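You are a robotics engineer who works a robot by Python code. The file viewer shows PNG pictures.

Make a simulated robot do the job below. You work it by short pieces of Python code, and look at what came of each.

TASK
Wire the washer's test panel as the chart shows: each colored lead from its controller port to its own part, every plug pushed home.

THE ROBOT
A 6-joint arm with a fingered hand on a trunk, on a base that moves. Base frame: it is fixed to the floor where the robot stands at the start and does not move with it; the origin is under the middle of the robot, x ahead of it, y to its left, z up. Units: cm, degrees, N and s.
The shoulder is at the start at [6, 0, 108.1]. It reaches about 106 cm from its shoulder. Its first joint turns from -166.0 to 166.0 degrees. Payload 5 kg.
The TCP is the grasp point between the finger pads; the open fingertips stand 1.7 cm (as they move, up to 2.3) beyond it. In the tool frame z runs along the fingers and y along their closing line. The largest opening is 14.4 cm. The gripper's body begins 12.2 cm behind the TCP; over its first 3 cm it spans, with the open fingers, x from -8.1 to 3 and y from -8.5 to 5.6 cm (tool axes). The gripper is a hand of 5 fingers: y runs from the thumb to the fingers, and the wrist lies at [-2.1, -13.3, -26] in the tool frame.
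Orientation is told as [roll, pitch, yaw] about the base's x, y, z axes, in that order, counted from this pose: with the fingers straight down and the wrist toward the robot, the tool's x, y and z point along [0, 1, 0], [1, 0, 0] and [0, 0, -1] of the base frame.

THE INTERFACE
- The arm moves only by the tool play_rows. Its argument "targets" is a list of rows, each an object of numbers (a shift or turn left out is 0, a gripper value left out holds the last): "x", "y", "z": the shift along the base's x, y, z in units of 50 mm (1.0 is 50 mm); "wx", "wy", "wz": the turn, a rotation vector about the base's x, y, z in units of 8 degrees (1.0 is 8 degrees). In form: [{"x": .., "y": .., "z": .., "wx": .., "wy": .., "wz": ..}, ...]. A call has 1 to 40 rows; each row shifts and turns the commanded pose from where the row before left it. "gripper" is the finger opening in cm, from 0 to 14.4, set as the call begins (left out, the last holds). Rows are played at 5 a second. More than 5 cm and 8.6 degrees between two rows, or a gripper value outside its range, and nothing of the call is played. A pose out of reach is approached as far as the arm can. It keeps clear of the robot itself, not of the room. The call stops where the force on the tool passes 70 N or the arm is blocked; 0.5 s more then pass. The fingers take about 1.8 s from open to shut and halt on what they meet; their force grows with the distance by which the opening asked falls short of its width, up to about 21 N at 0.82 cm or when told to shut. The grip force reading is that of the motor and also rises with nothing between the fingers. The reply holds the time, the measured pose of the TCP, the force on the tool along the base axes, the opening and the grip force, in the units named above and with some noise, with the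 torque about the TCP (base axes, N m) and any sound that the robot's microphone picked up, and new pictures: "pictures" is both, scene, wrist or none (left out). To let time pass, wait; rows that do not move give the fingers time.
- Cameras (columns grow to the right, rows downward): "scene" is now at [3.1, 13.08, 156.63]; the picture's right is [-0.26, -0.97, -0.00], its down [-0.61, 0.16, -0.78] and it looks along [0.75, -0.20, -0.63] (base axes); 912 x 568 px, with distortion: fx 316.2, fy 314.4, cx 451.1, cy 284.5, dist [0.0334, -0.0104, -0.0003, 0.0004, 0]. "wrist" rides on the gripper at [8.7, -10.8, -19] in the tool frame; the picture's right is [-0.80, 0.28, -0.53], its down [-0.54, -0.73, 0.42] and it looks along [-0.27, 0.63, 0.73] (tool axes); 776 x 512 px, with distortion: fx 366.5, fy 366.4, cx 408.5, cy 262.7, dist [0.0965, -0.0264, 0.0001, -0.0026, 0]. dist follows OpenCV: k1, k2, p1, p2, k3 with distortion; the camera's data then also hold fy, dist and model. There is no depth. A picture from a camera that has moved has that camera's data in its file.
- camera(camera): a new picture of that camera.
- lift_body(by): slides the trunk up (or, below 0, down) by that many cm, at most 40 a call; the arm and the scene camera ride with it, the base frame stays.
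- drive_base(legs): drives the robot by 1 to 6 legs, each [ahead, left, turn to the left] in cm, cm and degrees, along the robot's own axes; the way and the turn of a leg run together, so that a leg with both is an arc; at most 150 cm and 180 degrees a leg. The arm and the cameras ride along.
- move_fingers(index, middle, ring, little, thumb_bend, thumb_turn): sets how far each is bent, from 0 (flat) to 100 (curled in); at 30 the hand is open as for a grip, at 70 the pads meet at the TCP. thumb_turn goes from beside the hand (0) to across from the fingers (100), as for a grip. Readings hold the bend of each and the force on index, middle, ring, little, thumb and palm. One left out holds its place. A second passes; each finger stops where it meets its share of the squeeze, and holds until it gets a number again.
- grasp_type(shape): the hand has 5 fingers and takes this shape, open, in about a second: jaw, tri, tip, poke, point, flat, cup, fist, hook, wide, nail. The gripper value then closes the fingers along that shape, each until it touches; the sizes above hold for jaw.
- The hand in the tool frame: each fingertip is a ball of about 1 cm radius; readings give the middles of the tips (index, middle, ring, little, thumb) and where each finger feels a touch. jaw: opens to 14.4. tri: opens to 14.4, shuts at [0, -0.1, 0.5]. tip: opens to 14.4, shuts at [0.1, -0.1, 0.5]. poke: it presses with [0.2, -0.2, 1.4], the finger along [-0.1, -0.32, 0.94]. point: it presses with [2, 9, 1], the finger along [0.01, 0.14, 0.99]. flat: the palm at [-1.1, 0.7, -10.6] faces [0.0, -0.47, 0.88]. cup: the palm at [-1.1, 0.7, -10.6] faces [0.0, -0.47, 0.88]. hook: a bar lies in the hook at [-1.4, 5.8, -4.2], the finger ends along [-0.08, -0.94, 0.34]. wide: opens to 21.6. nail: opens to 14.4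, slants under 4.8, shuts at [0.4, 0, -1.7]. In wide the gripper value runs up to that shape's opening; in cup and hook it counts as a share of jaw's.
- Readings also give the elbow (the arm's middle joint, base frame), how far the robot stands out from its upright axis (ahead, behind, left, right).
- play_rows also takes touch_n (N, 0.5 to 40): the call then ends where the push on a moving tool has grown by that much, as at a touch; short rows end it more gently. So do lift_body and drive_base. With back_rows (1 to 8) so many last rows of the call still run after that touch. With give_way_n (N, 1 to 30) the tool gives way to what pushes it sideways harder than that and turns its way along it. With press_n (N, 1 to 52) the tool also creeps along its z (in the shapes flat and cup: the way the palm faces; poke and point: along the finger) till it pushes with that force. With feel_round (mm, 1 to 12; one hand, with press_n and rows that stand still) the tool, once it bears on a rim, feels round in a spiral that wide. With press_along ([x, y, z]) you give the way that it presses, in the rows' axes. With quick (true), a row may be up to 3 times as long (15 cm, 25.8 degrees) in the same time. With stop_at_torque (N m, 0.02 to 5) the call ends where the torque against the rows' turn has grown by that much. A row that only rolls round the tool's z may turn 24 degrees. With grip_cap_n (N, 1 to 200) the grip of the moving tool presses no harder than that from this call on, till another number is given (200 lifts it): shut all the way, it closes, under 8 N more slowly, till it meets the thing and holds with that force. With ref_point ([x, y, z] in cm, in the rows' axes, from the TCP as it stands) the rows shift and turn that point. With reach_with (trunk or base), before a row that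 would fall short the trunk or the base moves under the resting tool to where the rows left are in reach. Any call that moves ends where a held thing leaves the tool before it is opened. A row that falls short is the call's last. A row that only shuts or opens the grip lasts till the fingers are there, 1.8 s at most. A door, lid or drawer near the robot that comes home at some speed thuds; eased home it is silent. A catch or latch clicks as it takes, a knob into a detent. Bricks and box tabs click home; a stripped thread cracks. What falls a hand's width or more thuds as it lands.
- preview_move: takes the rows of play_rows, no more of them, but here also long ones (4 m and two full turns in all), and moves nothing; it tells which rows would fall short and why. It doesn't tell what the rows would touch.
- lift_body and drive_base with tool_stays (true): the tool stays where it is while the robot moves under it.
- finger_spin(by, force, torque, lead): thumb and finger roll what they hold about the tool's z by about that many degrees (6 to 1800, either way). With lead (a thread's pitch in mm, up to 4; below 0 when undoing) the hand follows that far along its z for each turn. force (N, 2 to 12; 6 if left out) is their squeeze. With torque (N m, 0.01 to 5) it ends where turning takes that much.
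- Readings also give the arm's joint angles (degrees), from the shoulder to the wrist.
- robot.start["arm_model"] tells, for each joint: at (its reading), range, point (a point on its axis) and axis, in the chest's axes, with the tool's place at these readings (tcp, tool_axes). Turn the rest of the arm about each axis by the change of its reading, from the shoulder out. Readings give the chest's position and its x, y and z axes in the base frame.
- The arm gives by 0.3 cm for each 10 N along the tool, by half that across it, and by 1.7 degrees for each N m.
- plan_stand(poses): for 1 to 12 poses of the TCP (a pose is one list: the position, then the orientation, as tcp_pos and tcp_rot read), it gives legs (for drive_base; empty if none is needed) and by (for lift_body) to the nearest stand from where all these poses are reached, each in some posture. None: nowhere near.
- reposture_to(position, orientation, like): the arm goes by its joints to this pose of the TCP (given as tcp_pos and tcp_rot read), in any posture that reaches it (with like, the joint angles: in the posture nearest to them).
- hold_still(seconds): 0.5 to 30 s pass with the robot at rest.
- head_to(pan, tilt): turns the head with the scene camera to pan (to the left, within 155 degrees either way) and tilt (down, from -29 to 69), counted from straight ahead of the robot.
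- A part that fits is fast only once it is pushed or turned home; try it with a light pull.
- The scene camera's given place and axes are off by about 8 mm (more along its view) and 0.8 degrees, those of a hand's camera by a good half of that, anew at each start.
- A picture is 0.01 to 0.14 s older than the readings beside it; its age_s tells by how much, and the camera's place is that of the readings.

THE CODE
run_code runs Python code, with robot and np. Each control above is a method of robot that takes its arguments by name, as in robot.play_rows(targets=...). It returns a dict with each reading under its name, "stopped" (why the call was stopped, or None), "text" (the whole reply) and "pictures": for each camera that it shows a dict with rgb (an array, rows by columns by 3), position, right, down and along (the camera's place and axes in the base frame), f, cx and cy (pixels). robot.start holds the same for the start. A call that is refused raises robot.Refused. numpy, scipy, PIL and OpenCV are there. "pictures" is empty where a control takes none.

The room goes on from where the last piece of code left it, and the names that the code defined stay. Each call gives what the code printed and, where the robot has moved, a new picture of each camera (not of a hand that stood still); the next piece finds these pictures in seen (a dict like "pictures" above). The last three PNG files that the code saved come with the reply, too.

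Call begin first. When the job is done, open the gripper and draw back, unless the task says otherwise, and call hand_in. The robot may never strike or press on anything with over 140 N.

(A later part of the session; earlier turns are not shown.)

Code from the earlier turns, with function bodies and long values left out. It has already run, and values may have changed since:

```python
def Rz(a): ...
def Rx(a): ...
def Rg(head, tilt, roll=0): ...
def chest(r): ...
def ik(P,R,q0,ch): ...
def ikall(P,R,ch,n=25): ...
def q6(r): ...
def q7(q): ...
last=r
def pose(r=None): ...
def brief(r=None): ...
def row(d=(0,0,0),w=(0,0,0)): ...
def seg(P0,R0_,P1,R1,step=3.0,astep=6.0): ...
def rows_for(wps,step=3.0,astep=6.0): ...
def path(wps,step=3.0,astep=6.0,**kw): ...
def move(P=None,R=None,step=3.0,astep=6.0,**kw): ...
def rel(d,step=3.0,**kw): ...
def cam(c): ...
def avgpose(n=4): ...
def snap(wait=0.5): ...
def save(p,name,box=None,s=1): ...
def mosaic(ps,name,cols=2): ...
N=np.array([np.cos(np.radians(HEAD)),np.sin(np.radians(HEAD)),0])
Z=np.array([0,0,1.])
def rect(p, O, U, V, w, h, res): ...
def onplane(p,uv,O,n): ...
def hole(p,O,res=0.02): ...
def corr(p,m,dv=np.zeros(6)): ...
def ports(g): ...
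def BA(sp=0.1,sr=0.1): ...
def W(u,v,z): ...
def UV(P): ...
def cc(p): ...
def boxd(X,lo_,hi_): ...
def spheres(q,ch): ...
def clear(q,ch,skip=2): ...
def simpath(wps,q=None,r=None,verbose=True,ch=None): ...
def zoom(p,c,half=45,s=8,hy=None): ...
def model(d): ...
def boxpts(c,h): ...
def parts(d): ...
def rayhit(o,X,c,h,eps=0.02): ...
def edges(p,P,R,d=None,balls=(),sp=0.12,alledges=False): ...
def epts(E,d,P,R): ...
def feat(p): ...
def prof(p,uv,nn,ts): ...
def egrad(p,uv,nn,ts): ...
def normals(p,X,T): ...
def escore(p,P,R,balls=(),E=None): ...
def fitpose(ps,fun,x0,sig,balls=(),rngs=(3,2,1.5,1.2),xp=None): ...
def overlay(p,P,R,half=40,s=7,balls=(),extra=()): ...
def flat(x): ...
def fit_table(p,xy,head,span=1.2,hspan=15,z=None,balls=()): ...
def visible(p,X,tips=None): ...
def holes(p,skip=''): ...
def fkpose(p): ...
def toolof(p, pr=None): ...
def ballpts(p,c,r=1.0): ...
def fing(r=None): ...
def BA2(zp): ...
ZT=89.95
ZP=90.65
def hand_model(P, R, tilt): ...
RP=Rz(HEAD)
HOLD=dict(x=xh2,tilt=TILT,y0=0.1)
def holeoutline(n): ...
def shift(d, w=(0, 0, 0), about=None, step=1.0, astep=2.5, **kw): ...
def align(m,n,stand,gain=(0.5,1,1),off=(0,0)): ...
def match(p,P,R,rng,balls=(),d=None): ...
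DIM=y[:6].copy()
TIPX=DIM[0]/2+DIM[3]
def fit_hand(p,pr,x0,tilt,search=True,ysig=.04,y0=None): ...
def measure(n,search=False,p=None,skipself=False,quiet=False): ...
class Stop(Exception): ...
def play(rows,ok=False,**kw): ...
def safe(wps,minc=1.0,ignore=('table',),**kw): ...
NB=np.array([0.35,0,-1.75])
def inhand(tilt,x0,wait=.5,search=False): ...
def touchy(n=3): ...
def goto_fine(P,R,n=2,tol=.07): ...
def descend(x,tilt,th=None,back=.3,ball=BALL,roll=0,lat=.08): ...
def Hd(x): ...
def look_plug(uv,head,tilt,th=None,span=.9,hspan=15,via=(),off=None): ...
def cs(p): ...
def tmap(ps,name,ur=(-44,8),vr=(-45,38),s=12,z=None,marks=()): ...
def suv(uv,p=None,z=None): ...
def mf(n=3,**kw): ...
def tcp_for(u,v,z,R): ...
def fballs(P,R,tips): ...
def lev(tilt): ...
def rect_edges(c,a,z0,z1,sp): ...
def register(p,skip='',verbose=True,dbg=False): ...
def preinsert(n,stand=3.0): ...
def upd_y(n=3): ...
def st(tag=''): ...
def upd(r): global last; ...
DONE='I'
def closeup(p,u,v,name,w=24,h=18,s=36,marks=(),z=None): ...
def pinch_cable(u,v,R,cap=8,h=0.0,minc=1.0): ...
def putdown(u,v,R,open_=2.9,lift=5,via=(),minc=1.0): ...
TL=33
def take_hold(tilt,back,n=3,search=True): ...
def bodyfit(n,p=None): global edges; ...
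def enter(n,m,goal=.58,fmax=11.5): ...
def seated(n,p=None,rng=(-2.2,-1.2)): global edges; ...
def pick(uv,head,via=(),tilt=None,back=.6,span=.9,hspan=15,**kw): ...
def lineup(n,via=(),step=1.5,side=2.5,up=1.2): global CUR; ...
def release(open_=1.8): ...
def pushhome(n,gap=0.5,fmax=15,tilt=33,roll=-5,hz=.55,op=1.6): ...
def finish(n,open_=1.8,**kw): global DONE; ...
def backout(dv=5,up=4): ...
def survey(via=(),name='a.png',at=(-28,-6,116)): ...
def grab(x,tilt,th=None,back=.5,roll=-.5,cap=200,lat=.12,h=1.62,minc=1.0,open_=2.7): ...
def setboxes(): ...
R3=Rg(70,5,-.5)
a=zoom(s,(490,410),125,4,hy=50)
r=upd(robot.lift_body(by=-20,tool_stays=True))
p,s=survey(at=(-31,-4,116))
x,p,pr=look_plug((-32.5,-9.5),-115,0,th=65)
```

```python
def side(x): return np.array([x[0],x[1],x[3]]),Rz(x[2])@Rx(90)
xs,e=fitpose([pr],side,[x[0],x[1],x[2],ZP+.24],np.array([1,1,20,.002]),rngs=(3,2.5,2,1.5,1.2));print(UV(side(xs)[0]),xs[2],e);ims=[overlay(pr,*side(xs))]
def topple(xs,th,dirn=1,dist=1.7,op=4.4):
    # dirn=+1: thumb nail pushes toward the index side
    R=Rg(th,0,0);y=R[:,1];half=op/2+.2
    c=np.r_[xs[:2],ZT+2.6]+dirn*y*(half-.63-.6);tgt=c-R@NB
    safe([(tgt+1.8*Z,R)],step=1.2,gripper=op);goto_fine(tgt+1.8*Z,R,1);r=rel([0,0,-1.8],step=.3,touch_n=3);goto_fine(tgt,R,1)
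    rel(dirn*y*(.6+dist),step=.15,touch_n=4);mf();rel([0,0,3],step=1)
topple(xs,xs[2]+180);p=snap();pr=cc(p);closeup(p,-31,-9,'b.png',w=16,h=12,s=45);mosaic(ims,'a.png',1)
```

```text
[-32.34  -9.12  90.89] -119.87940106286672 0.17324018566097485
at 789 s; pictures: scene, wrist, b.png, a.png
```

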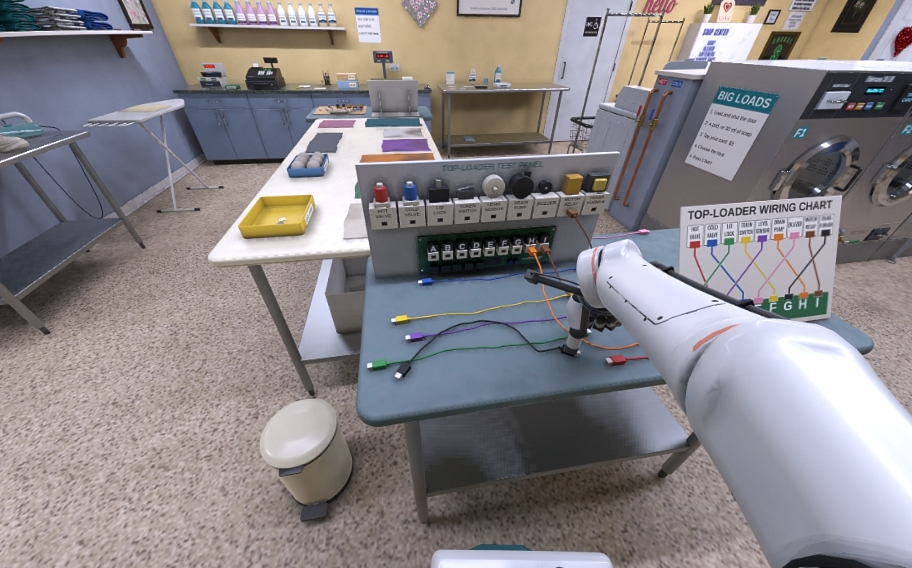

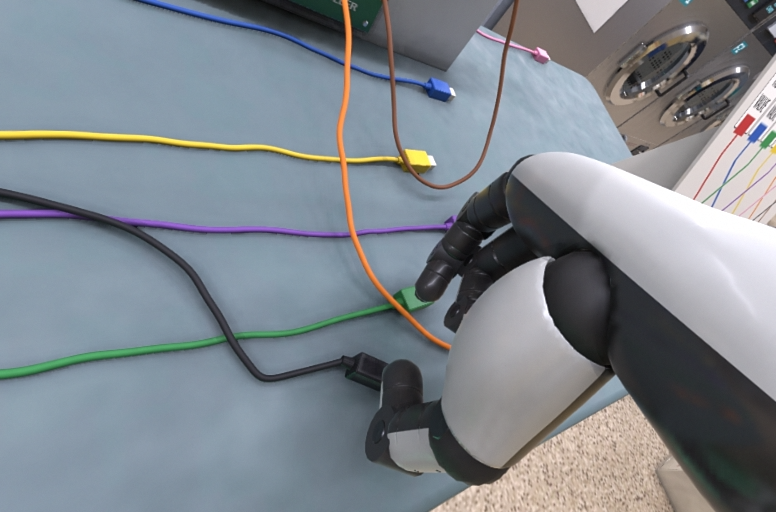

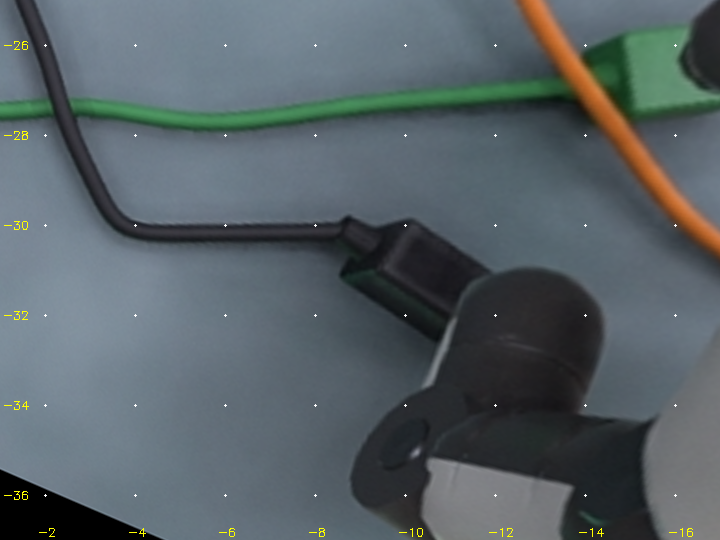

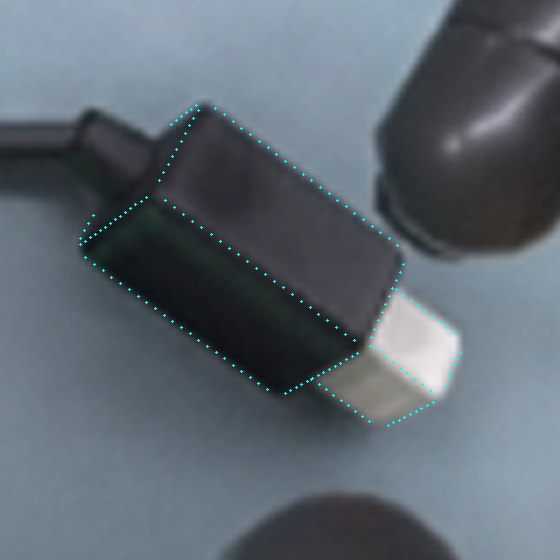

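```python
def both(pr,x):
    xf,ef=fitpose([pr],flat,[x[0],x[1],x[2],ZP],np.array([1,1,20,.002]),rngs=(3,2.5,2,1.5,1.2))
    xs,es=fitpose([pr],side,[x[0],x[1],x[2],ZP+.24],np.array([1,1,20,.002]),rngs=(3,2.5,2,1.5,1.2))
    sf=escore(pr,*flat(xf),E=edges(pr,*flat(xf),alledges=True));ss=escore(pr,*side(xs),E=edges(pr,*side(xs),alledges=True))
    print(' flat',UV(flat(xf)[0]),'%.1f e %.2f s %.2f'%(xf[2],ef,sf),'| side',UV(side(xs)[0]),'%.1f e %.2f s %.2f'%(xs[2],es,ss));return xf,xs,sf,ss
play([row()],gripper=2.7)
x,p,pr=look_plug((-31.5,-9.8),-115,0,th=65);xf,xs,sf,ss=both(pr,x);mosaic([overlay(pr,*flat(xf)),overlay(pr,*side(xs))],'a.png')
```

```text
plug [-31.13 -10.44  90.65] head -107.8 e 0.20
 flat [-31.13 -10.43  90.65] -108.0 e 0.21 s 2.09 | side [-31.18 -10.14  90.89] -113.9 e 0.18 s 2.67
at 792 s; pictures: scene, wrist, a.png
```

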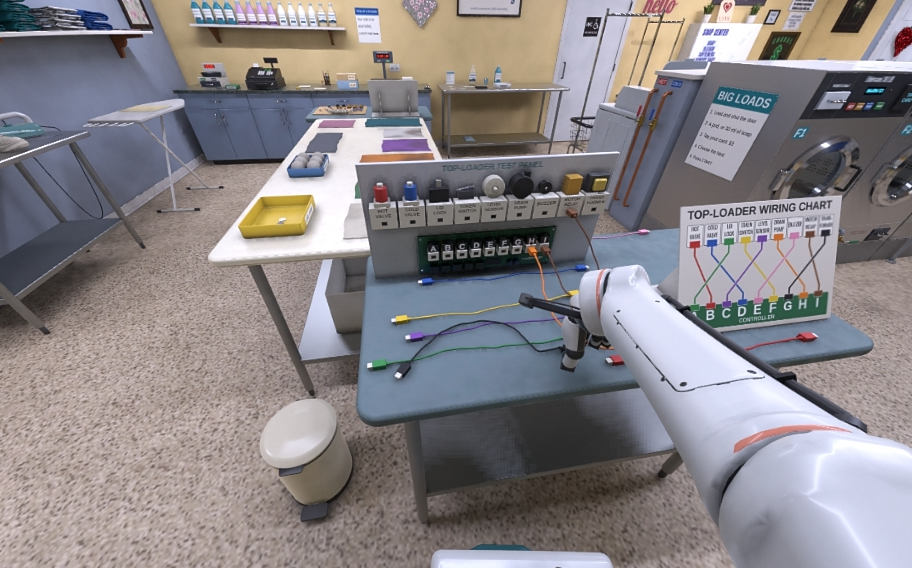

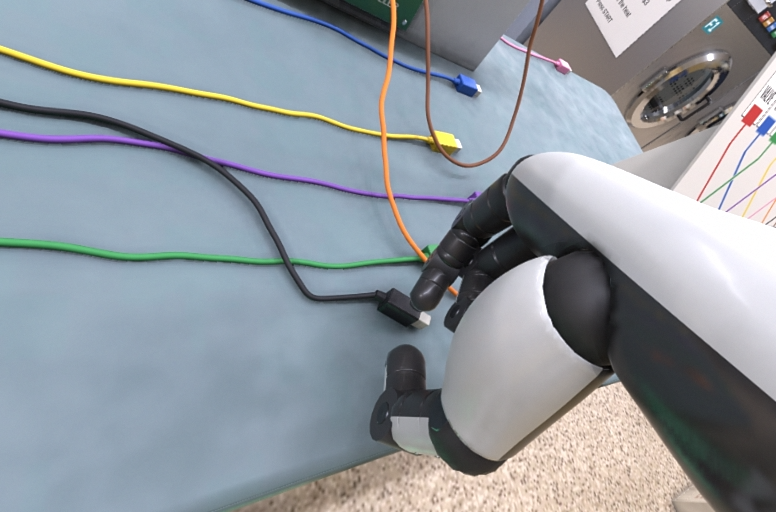

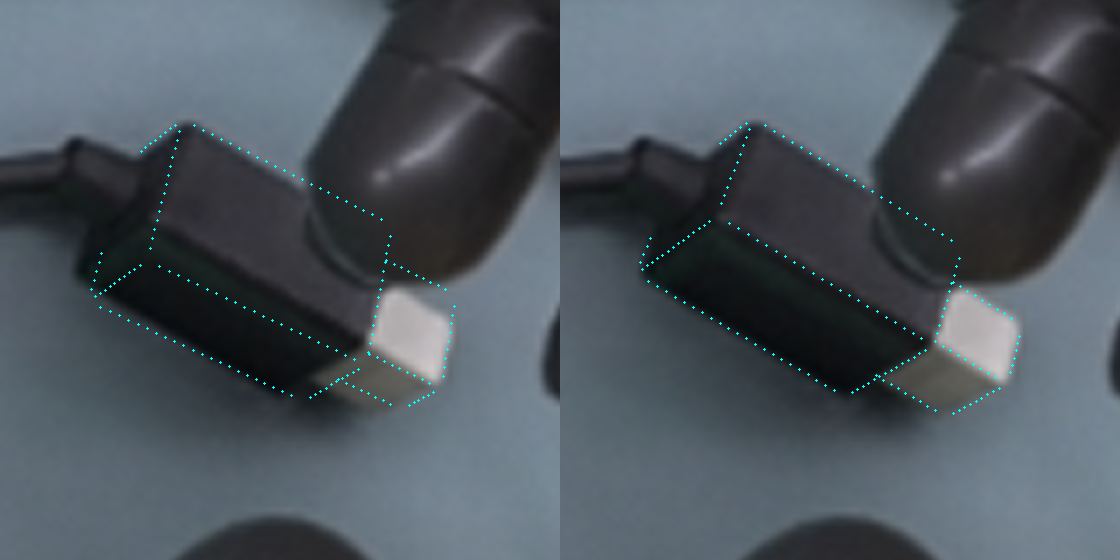

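```python
th=xs[2]+180
def grab_side(xs,th,tilt=0):
    R=Rg(th,tilt,0);Pp=side(xs)[0];tgt=Pp-R@NB-.12*Rz(th)[:,1];tgt[2]+=ZT+1.5-Pp[2]
    safe([(tgt+2*Z,R)],step=1,gripper=2.4);goto_fine(tgt+2*Z,R,2);rel([0,0,-2],step=.2,touch_n=3)
    play([row()]*9,gripper=0,grip_cap_n=200);T=touchy(1);print(' grip',last['grasp_force'],last['width'],T if T is None else T.tolist())
grab_side(xs,th);rel([0,0,3.5],step=.5)
R=Rg(108,0,47);wps=[(tcp_for(-32,-5,95.5,R),R),(tcp_for(-32,-5,93.6,R),R)];simpath(wps)
safe(wps,step=.7,astep=3,touch_n=3);brief();p=snap();mosaic([zoom(p,(410,325),50,5)],'a.png',1)
```

```text
grip 21.4 0.71 [[0.42, 0.66, -1.55], [0.15, -0.81, -1.56]]
  sim [-33.22  -5.52  94.31] [  6.  13.  94. -34.  99. -53.] err 0.00 jump 8 {'table': (2.6, 'h6')}
  sim [-33.22  -5.52  92.41] [  6.  14.  96. -33.  95. -52.] err 0.00 jump 8 {'table': (0.7, 'h6')}
t 808.5 P [59.58, -2.27, 92.53] rot [0.4, 47.0, 18.5] F [0.7, -0.1, 0.5] w 0.7 gf 21.2 q [5.9, 13.3, 0.0, 96.0, -32.8, 95.8, -52.0] stop None {}
at 810 s; pictures: scene, wrist, a.png
```

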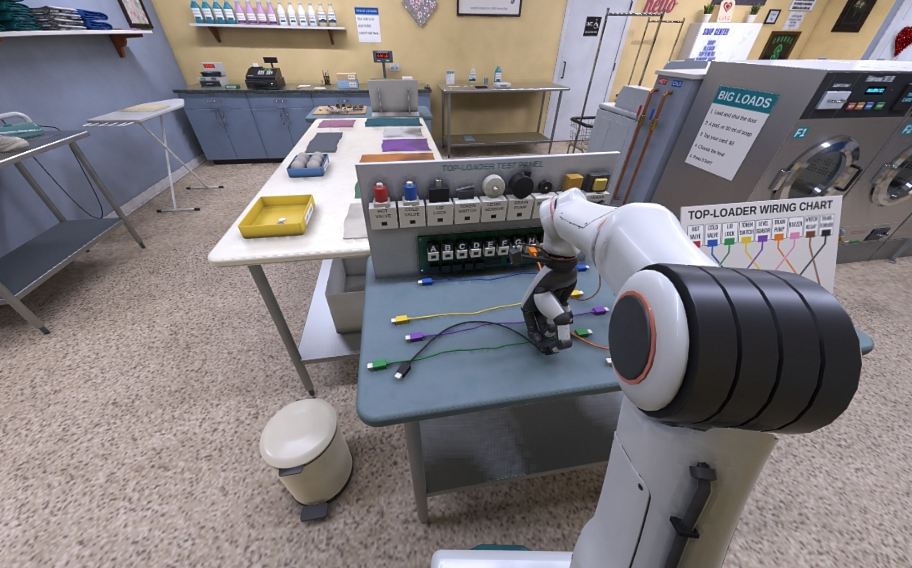

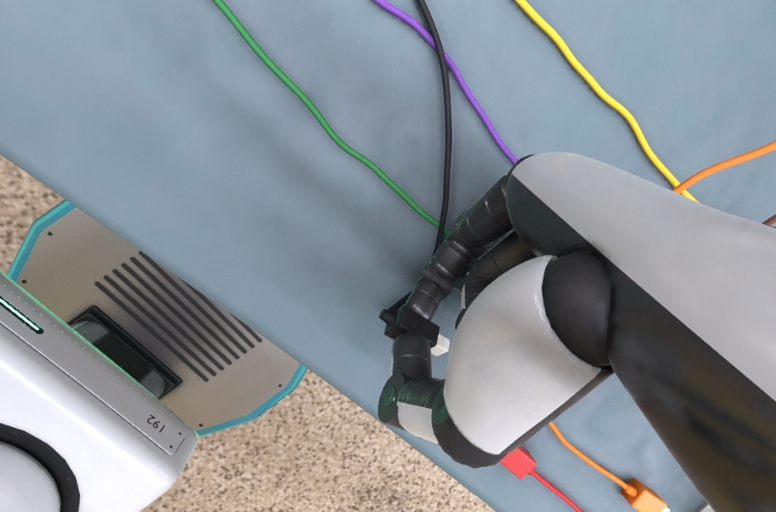

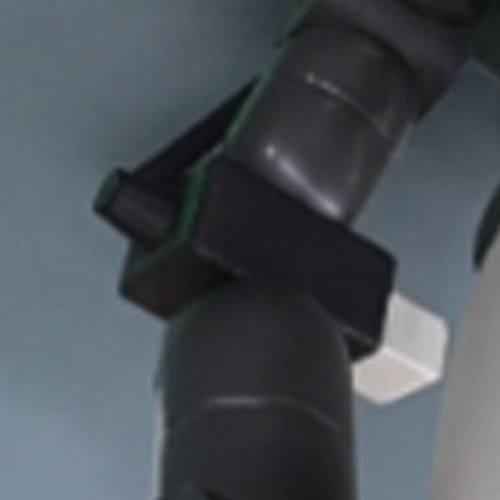

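```python
R=Rg(108,0,60);wps=[(tcp_for(-32,-5,94.6,R),R)];simpath(wps)
safe(wps,step=.5,astep=2,touch_n=3);r=rel([0,0,-1.2],step=.1,touch_n=2);brief()
play([row()]*4,gripper=1.7,ok=True);p=snap();ims=[zoom(p,(410,325),50,5)]
y=R[:,2].copy();y[2]=0;y/=np.linalg.norm(y)
rel(-2*y+.3*Z,step=.3,ok=True);rel([0,0,4],step=1,ok=True);p=snap();ims.append(zoom(p,(390,340),62,4)[:500,:500] if False else zoom(p,(380,350),50,5));mosaic(ims,'a.png')
R=Rg(100,0,0);safe([(tcp_for(-33,-9,98,R),R)],gripper=2.7);p=snap();closeup(p,-32,-4,'b.png',w=20,h=14,s=40)
```

```text
sim [-33.45  -5.56  93.72] [  3.  22.  86. -46. 114. -58.] err 0.00 jump 9 {'table': (0.4, 'h6')}
t 815.3 P [59.34, -2.43, 93.77] rot [-0.2, 59.9, 17.5] F [-0.2, -0.6, 2.2] w 0.68 gf 21.2 q [3.6, 22.2, 0.0, 86.4, -45.6, 113.5, -57.5] stop stopped in row 1: the force on the tool changed by as much as was asked; the commanded pose now lies on the row's line, as far along as the tool got {}
at 825 s; pictures: scene, wrist, a.png, b.png
```

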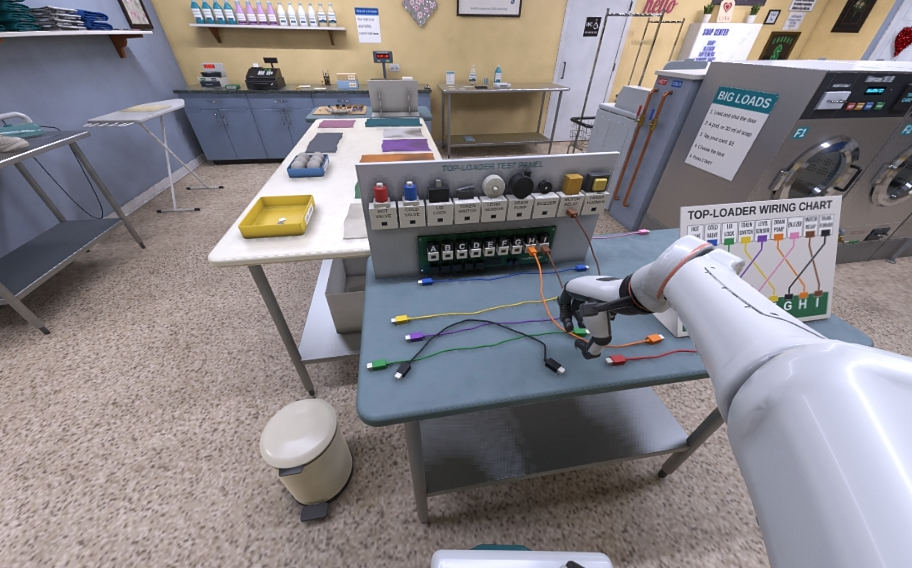

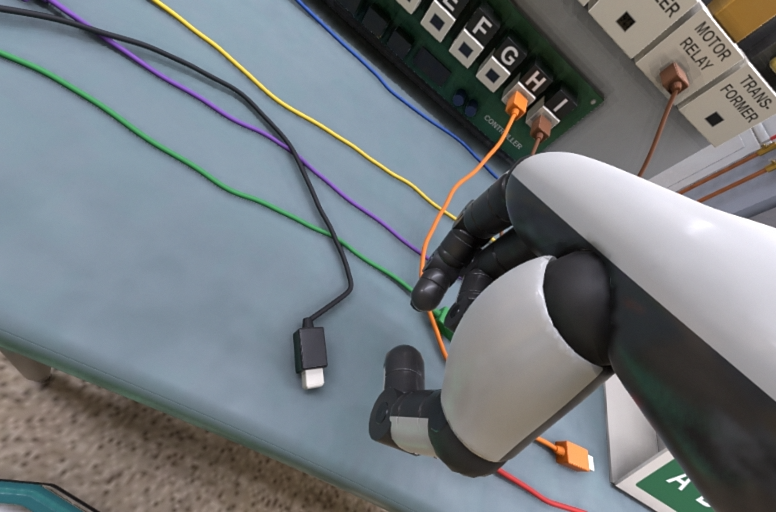

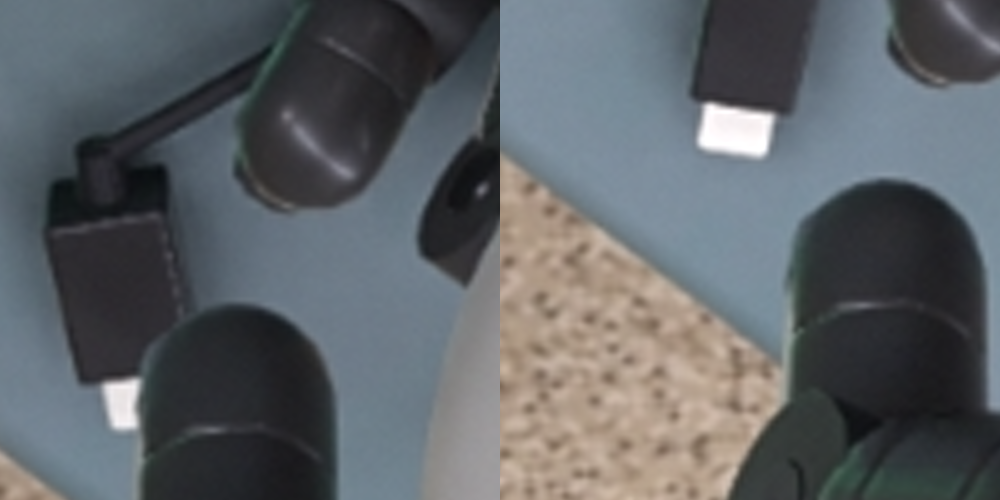

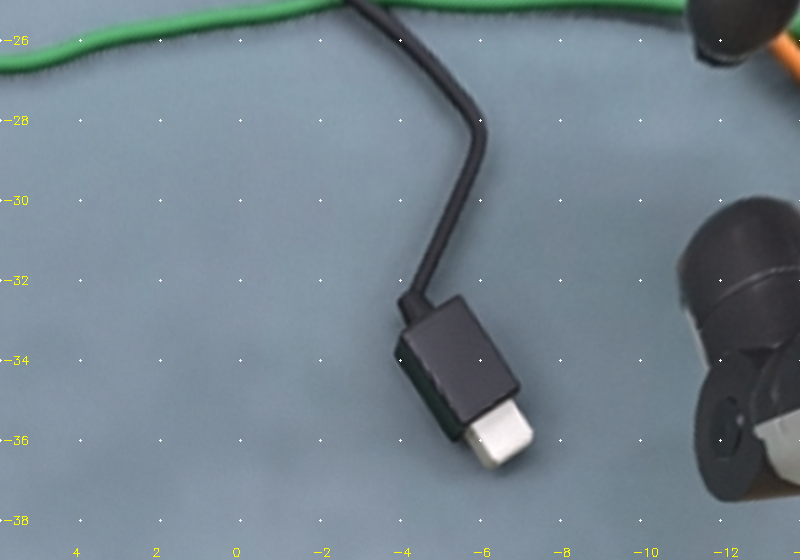

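```python
def reorient(uv,head,uv2,head2,tilt=0,via=(),lift=2.0,via2=(),minc=1.0,h=1.62):
    x,p,pr=look_plug(uv,head,tilt,th=head+180,via=via);im=overlay(pr,*flat(x),half=36,s=6);mosaic([im],'a.png',1)
    if np.abs(UV(flat(x)[0])[:2]-uv).max()>1.2: raise Stop('plug fit far from guess')
    grab(x,tilt,th=x[2]+180,back=0,minc=minc,h=h);rel([0,0,lift],step=.5)
    R=Rg(head2+180,tilt,-.5);putdown(uv2[0],uv2[1],R,via=list(via2)+[(tcp_for(uv2[0],uv2[1],ZT+1.6+lift,R),R)],open_=2.7,minc=minc)
    p=snap();closeup(p,uv2[0],uv2[1],'b.png',w=20,h=14,s=30)
reorient((-34.3,-5.2),-140,(-32,-9.5),-68)
```

```text
plug [-34.31  -5.33  90.65] head -137.0 e 0.36
 down err [ 0.03 -0.02 -0.  ] F [ 0.  -0.1  0.1] None
 grip 20.9 1.26 [[0.26, 0.82, -1.35], [0.21, -0.99, -1.36]] F [-0.03, 0.08, -0.28]
 put F [-0.4 -0.2  1.5] ball h 1.58
at 852 s; pictures: scene, wrist, a.png, b.png
```

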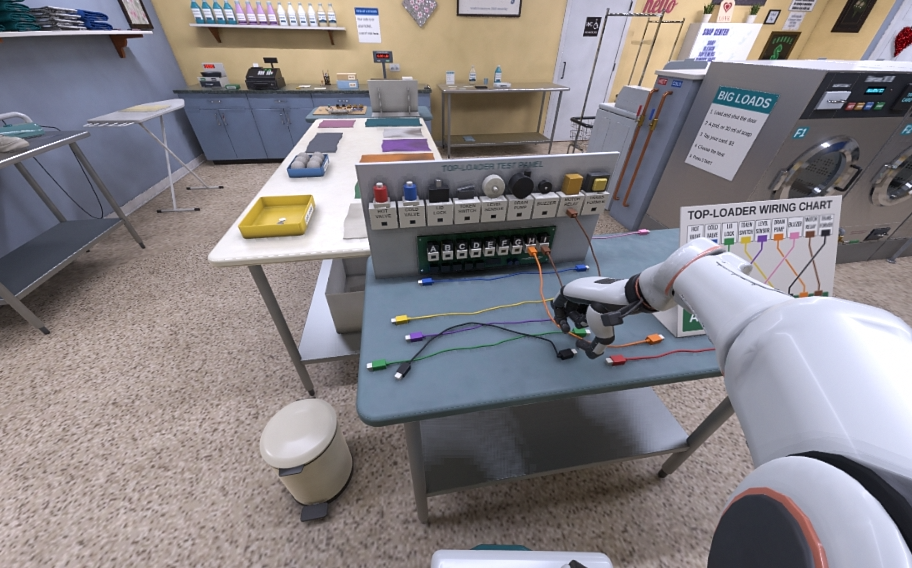

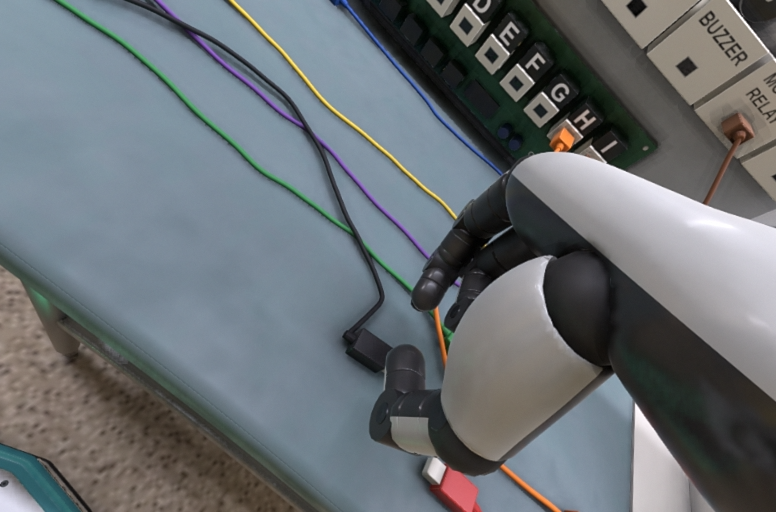

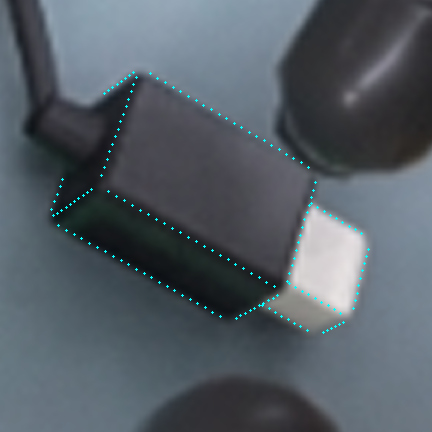

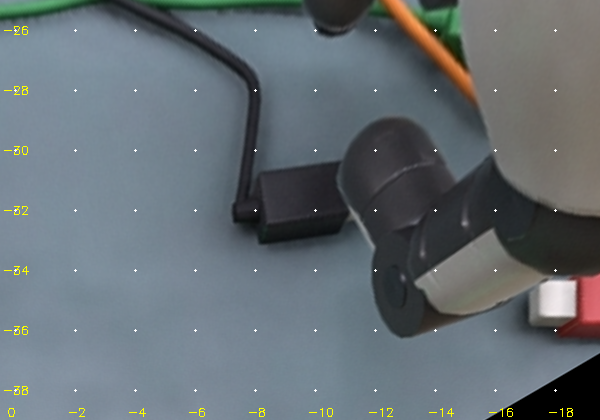

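```python
pick((-31.9,-9.5),-74,via=[(W(-30,-6,106),Rg(100,10)),(W(-29,-4,107),Rg(10,25)),(W(-31,-4,104),Rg(-70,TL))],back=.5)
brief()
```

```text
plug [-31.87  -9.3   90.65] head -71.4 e 0.17
 down err [0.19 0.11 0.08] F [-0.1  0.3 -0. ] None
 grip 21.4 1.28 [[-0.03, 0.81, -1.21], [0.15, -0.98, -1.38]] F [-0.21, 0.06, 0.09]
 hold: contact [-0.57  0.07  1.09] plug [-0.31  0.07  0.62 -0.32  0.87  8.04] e 0.24 gf 21.2
t 875.4 P [61.58, -5.89, 92.0] rot [33.1, -0.5, -161.1] F [-0.02, 0.44, -0.03] w 1.28 gf 21.2 q [-10.6, 17.4, 0.0, 101.6, -73.7, 121.8, 147.1] stop None {}
at 875 s; pictures: scene, wrist, a.png
```

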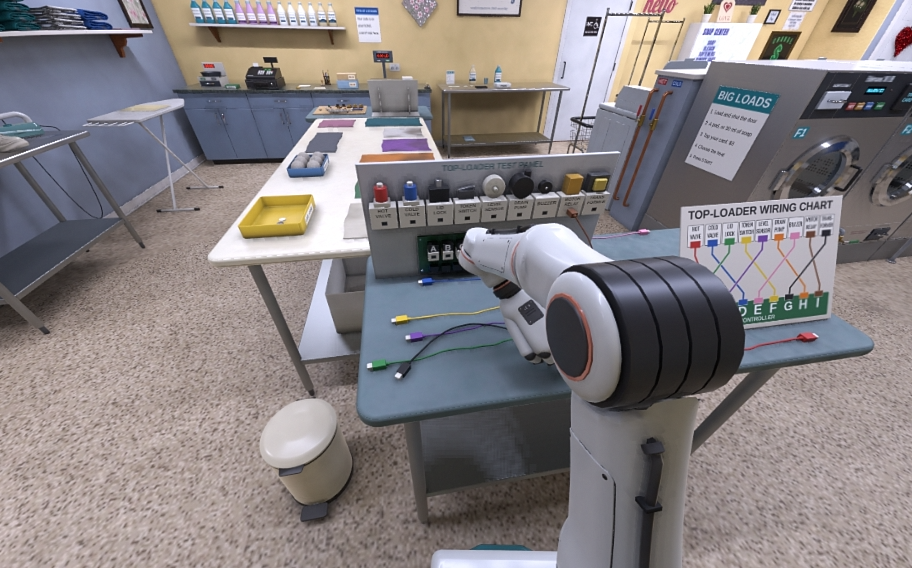

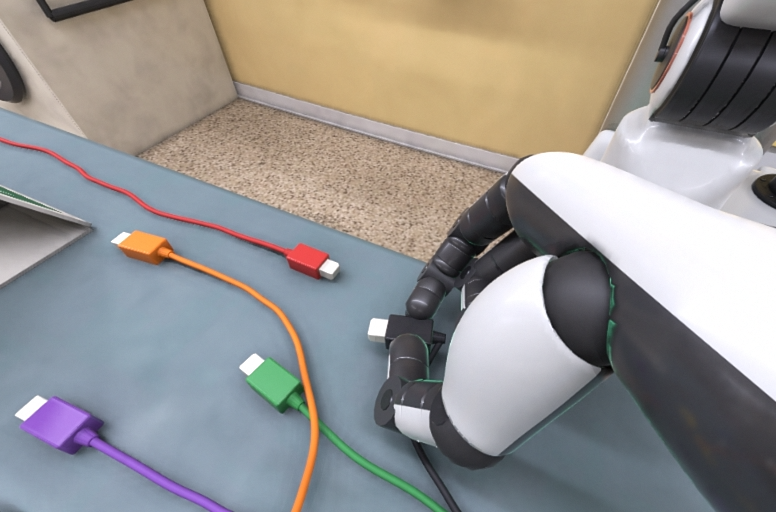

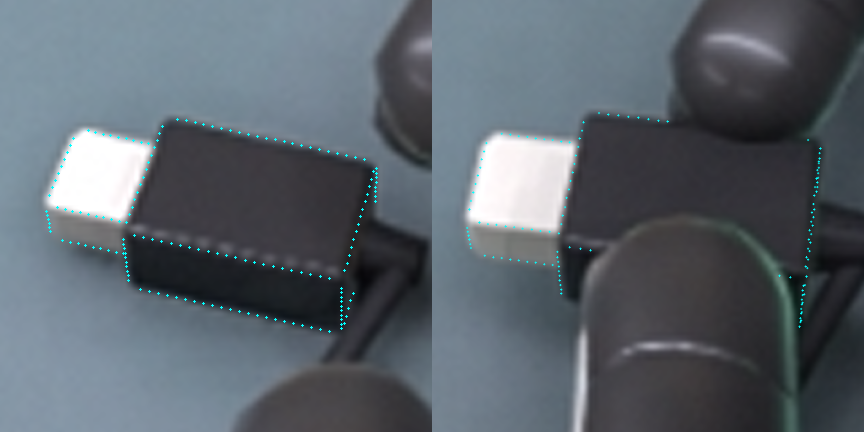

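```python
print(DONE,HOLD)
r=robot.hold_still(seconds=0.5); print(r['text'])
cam('wrist');cam('scene')
```

```text
I8H {'x': array([-0.31,  0.07,  0.62, -0.32,  0.87,  8.04]), 'tilt': 33, 'y0': 0.07166666666666666, 'c': array([-0.5 ,  0.19,  0.68])}
time_s: 875.9
tcp_pos: [61.58, -5.89, 92.0]
tcp_rot: [33.1, -0.5, -161.1]
contact_force: [-0.7, -0.2, -0.3]
mean force: [-0.32, -0.04, -0.16]
moment: [-0.01, 0.0, 0.0]
width: 1.28
grasp_force: 21.2
shape: nail
bend: [74.0, 100.0, 100.0, 100.0, 51.0, 100.0]
finger forces: [17.5, 0.0, 0.0, 0.0, 17.6, 0.1]
fingertips: [[0.44, 1.41, -1.56], [-1.18, -0.3, -8.32], [-3.52, -0.64, -9.28], [-5.17, -0.76, -10.0], [0.37, -1.88, -1.79]]
touch: [[-0.03, 0.81, -1.19], -, -, -, [0.19, -0.99, -1.31]]
joint angles: [-10.6, 17.4, 0.0, 101.6, -73.7, 121.8, 147.1]
elbow: [31.84, 6.79, 128.99]
trunk travel left (down, up): [-37.3, 21.7]
robot x, y, heading: [12.33, 4.12, -0.1]
stands out: [63.3, 31.9, 31.9, 31.9]
chest position: [11.87, 4.0, 96.42]
chest axes: [[1.0, -0.0011, -0.0009], [0.0011, 1.0, -0.0006], [0.0009, 0.0006, 1.0]]
head pan, tilt: [0.0, 37.9]
at 876 s; pictures: scene, wrist
```

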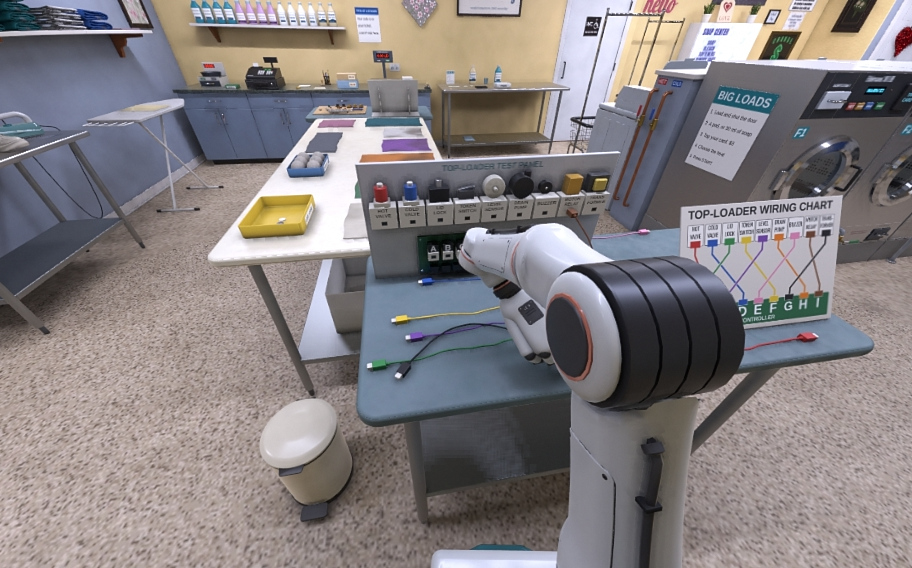

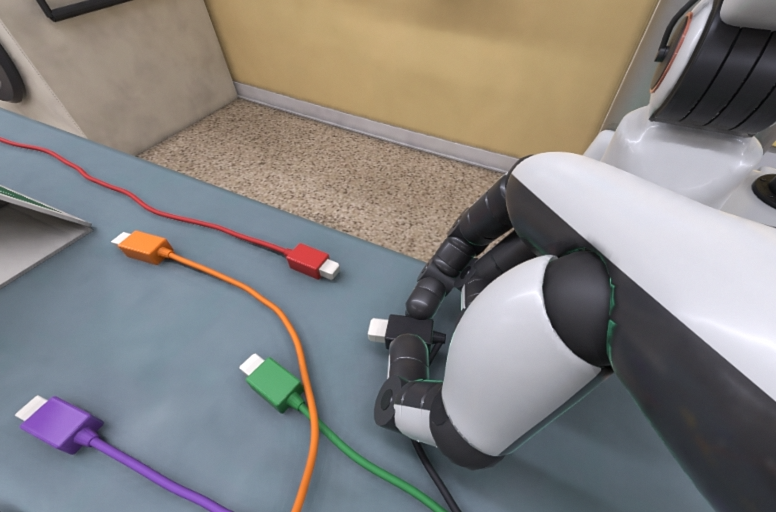

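```python
m,ims=lineup('G',via=[(W(-28,-4,99),Rg(-60,TL)),(W(-18,0,102),Rg(10,TL))]);mosaic(ims,'a.png',2)
```

```text
  meas G tip [-1.46 -0.02  0.03] rpy [-1.3  2.9  0.6] hand [-0.32  0.1   0.82 -1.59  3.9   8.7 ] e 0.27  gf 20.7 F [-0.2 -0.1 -0.3]
  meas G tip [-0.97  0.02 -0.08] rpy [ 0.7 -0.1 -0.1] hand [-0.32  0.1   0.78 -0.5   3.38  8.49] e 0.24  gf 21.0 F [-0.7  0.1  0.3]
  meas G tip [-0.41 -0.02  0.08] rpy [ 0.4  0.3 -0.5] hand [-0.33  0.11  0.78 -0.67  3.77  8.12] e 0.26  gf 21.1 F [-0.7  0.2  1.1]
  meas G tip [-0.45 -0.08 -0.02] rpy [ 0.3  0.2 -0.5] hand [-0.33  0.11  0.78 -1.07  3.61  8.19] e 0.24  gf 21.0 F [-0.7  0.8  1.5]
  meas G tip [-0.45 -0.02 -0.01] rpy [ 0.7  0.5 -0.6] hand [-0.33  0.11  0.78 -0.73  3.9   8.03] e 0.24  gf 20.8 F [-0.6 -0.   1. ]
 contact [-0.56  0.11  1.12] [(0.4, 'plugH', 'h5'), (1.4, 'low', 'h2')]
at 892 s; pictures: scene, wrist, a.png
```

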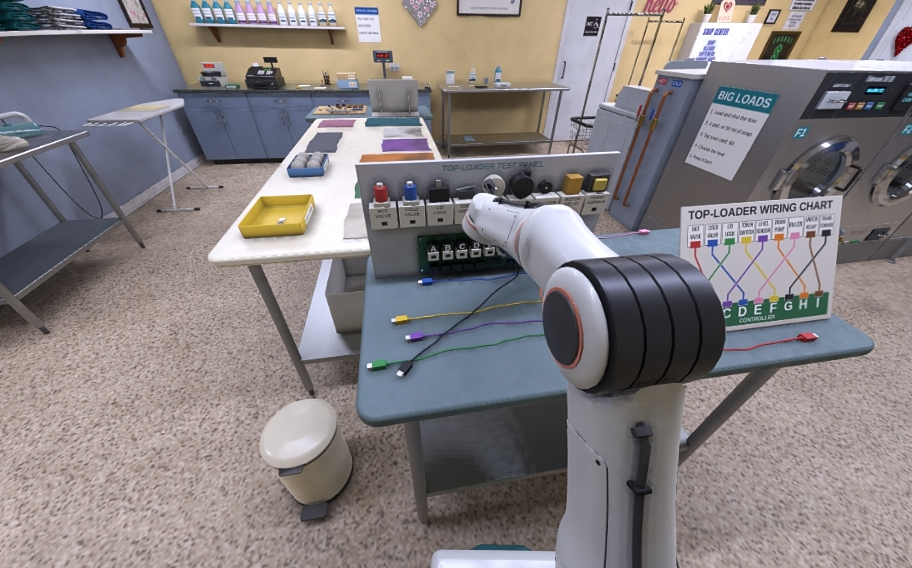

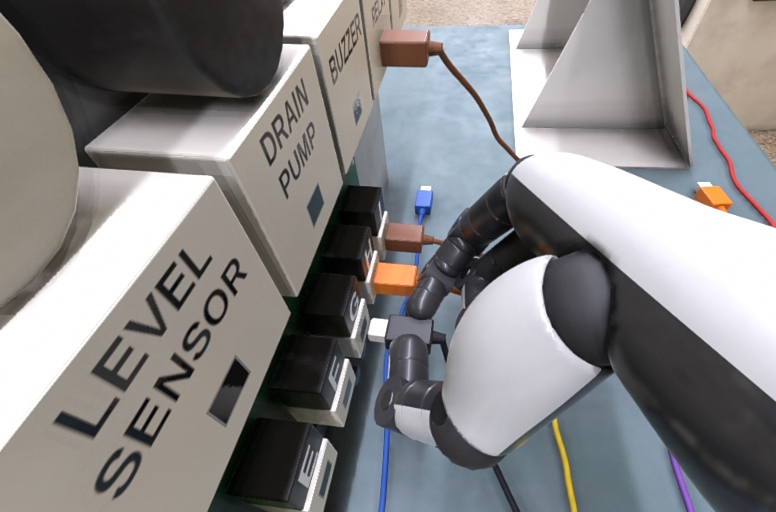

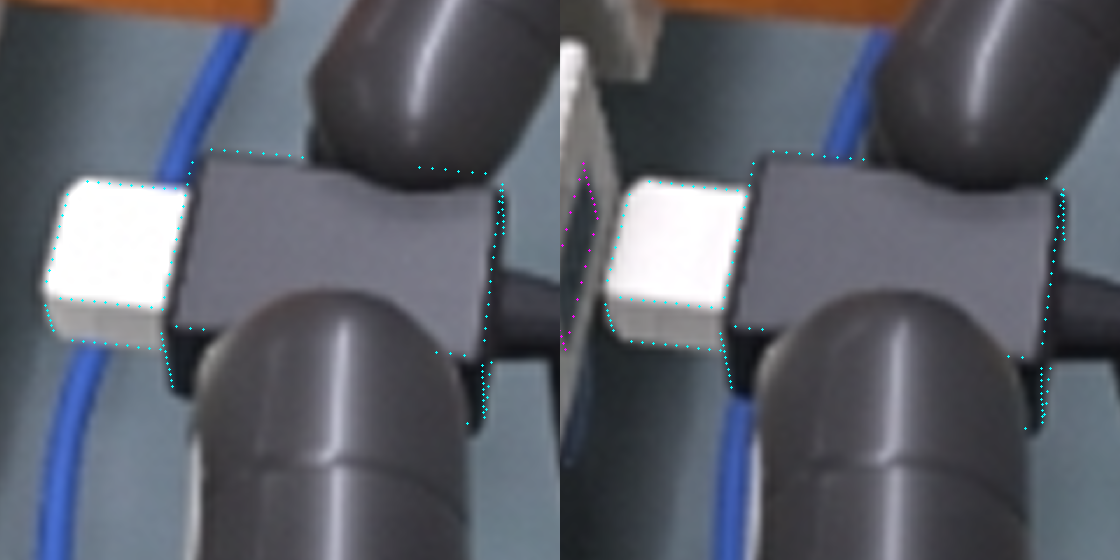

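```python
fing()
ok,d,im=enter('G',m,goal=.5);print(ok,d);fing();mosaic([im],'a.png',1)
```

```text
ff [18.4, 0.0, 0.0, 0.1, 17.8, 0.0] touch [[-0.05, 0.79, -1.14], None, None, None, [0.19, -1.02, -1.22]] tips [0.44, 1.41, -1.56] [0.33, -1.89, -1.73]
  in [-0.35 -0.03 -0.07] [ 2.  1. -1.] F [-0.9  0.3  1.5] hand [-0.34  0.11  0.76]
  in [-0.25  0.05 -0.09] [ 2.  2. -1.] F [-1.8 -0.1  2.1] hand [-0.34  0.11  0.76]
  in [-0.11  0.11 -0.04] [ 1.  1. -1.] F [-2.9  1.3  2.2] hand [-0.33  0.11  0.74]
  in [-0.07  0.11  0.01] [ 2.  1. -1.] F [-5.4  2.2  2.3] hand [-0.33  0.11  0.74]
  in [-0.03  0.12  0.05] [ 1.  2. -2.] F [-8.2  0.9  1.8] hand [-0.34  0.11  0.76]
  in [-0.02  0.12  0.06] [ 1.  1. -2.] F [-10.9   1.7   1.9] hand [-0.35  0.1   0.76]
False [-0.02  0.12  0.06]
   ff [27.3, 0.1, 0.1, 0.1, 17.9, 0.0] touch [[0.12, 1.55, -1.24], None, None, None, [0.2, -0.98, -1.28]] tips [0.44, 1.41, -1.56] [0.33, -1.89, -1.73]
at 902 s; pictures: scene, wrist, a.png
```

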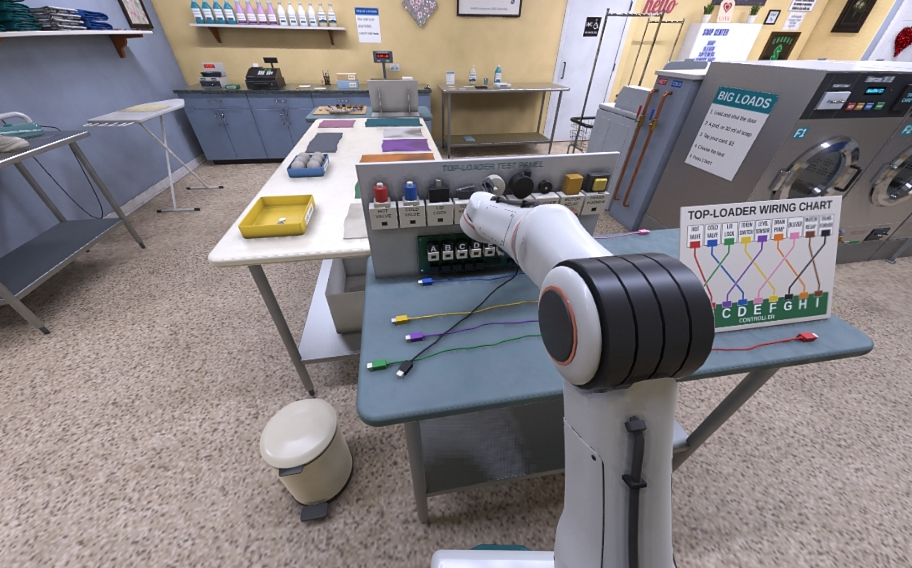

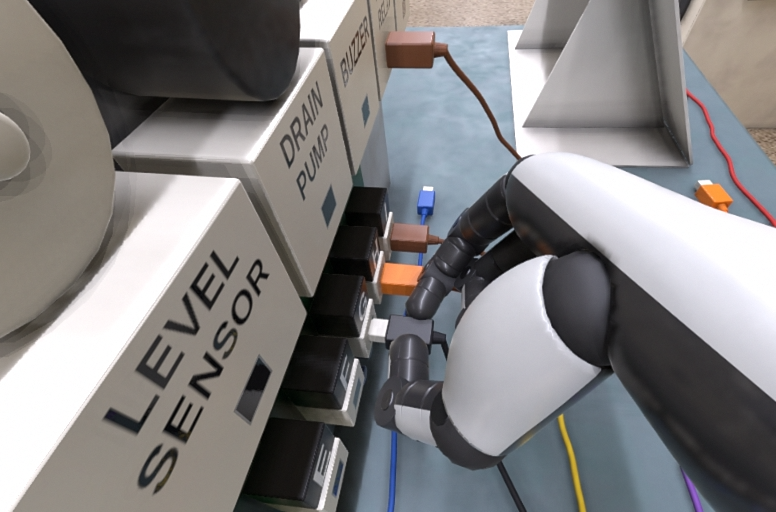

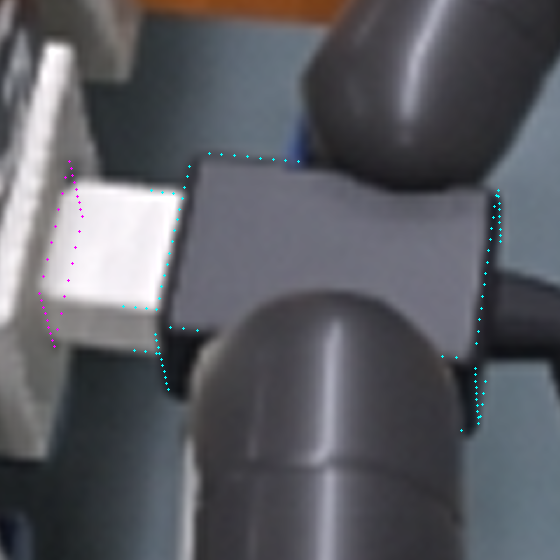

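```python
print(DIM,TIPX,NB)
rel(-N*.9,step=.15);m=measure('G');fing()
shift([0,0,0],w=-5*N,about=m['tip']);upd_y(3);m=measure('G');fing()
for k in range(3):
    d=-m['err']*.9;d[0]=-.4-m['err'][0]
    if np.abs(m['err'][1:]).max()<.05 and abs(d[0])<.12: break
    shift(RP@d);m=measure('G')
fing();mosaic([m['im']],'a.png',1)
```

```text
[2.73 1.74 1.26 1.1  1.17 0.76] 2.4609043465156475 [ 0.35  0.   -1.75]
  meas G tip [-0.52  0.08  0.11] rpy [ 0.7  0.3 -0.4] hand [-0.34  0.11  0.78 -0.8   3.8   8.24] e 0.27  gf 21.8 F [-0.2  0.2 -0.2]
   ff [17.3, 0.1, 0.0, 0.0, 17.6, 0.0] touch [[-0.01, 0.78, -1.2], None, None, None, [0.22, -0.97, -1.29]] tips [0.44, 1.41, -1.56] [0.33, -1.89, -1.73]
  meas G tip [-0.44  0.08  0.07] rpy [-4.3  0.7 -0.4] hand [-0.33  0.07  0.74 -0.82  4.17  8.32] e 0.25  gf 20.8 F [ 0.4 -0.3 -0.4]
   ff [17.5, 0.0, 0.0, 0.0, 17.6, 0.1] touch [[0.05, 0.78, -1.2], None, None, None, [0.25, -1.01, -1.26]] tips [0.44, 1.41, -1.56] [0.33, -1.89, -1.73]
  meas G tip [-0.45  0.05 -0.06] rpy [-4.1  0.8 -0.4] hand [-0.33  0.07  0.74 -0.67  4.18  8.28] e 0.27  gf 21.1 F [-0.3 -0.  -0.4]
  meas G tip [-0.44  0.05 -0.05] rpy [-4.3  0.7 -0.4] hand [-0.33  0.07  0.74 -0.8   4.14  8.29] e 0.27  gf 21.0 F [ 0.1 -0.1 -0.5]
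   ff [17.5, 0.0, 0.0, 0.0, 17.6, 0.0] touch [[-0.02, 0.74, -1.15], None, None, None, [0.27, -1.03, -1.24]] tips [0.44, 1.41, -1.56] [0.33, -1.89, -1.73]
at 908 s; pictures: scene, wrist, a.png
```

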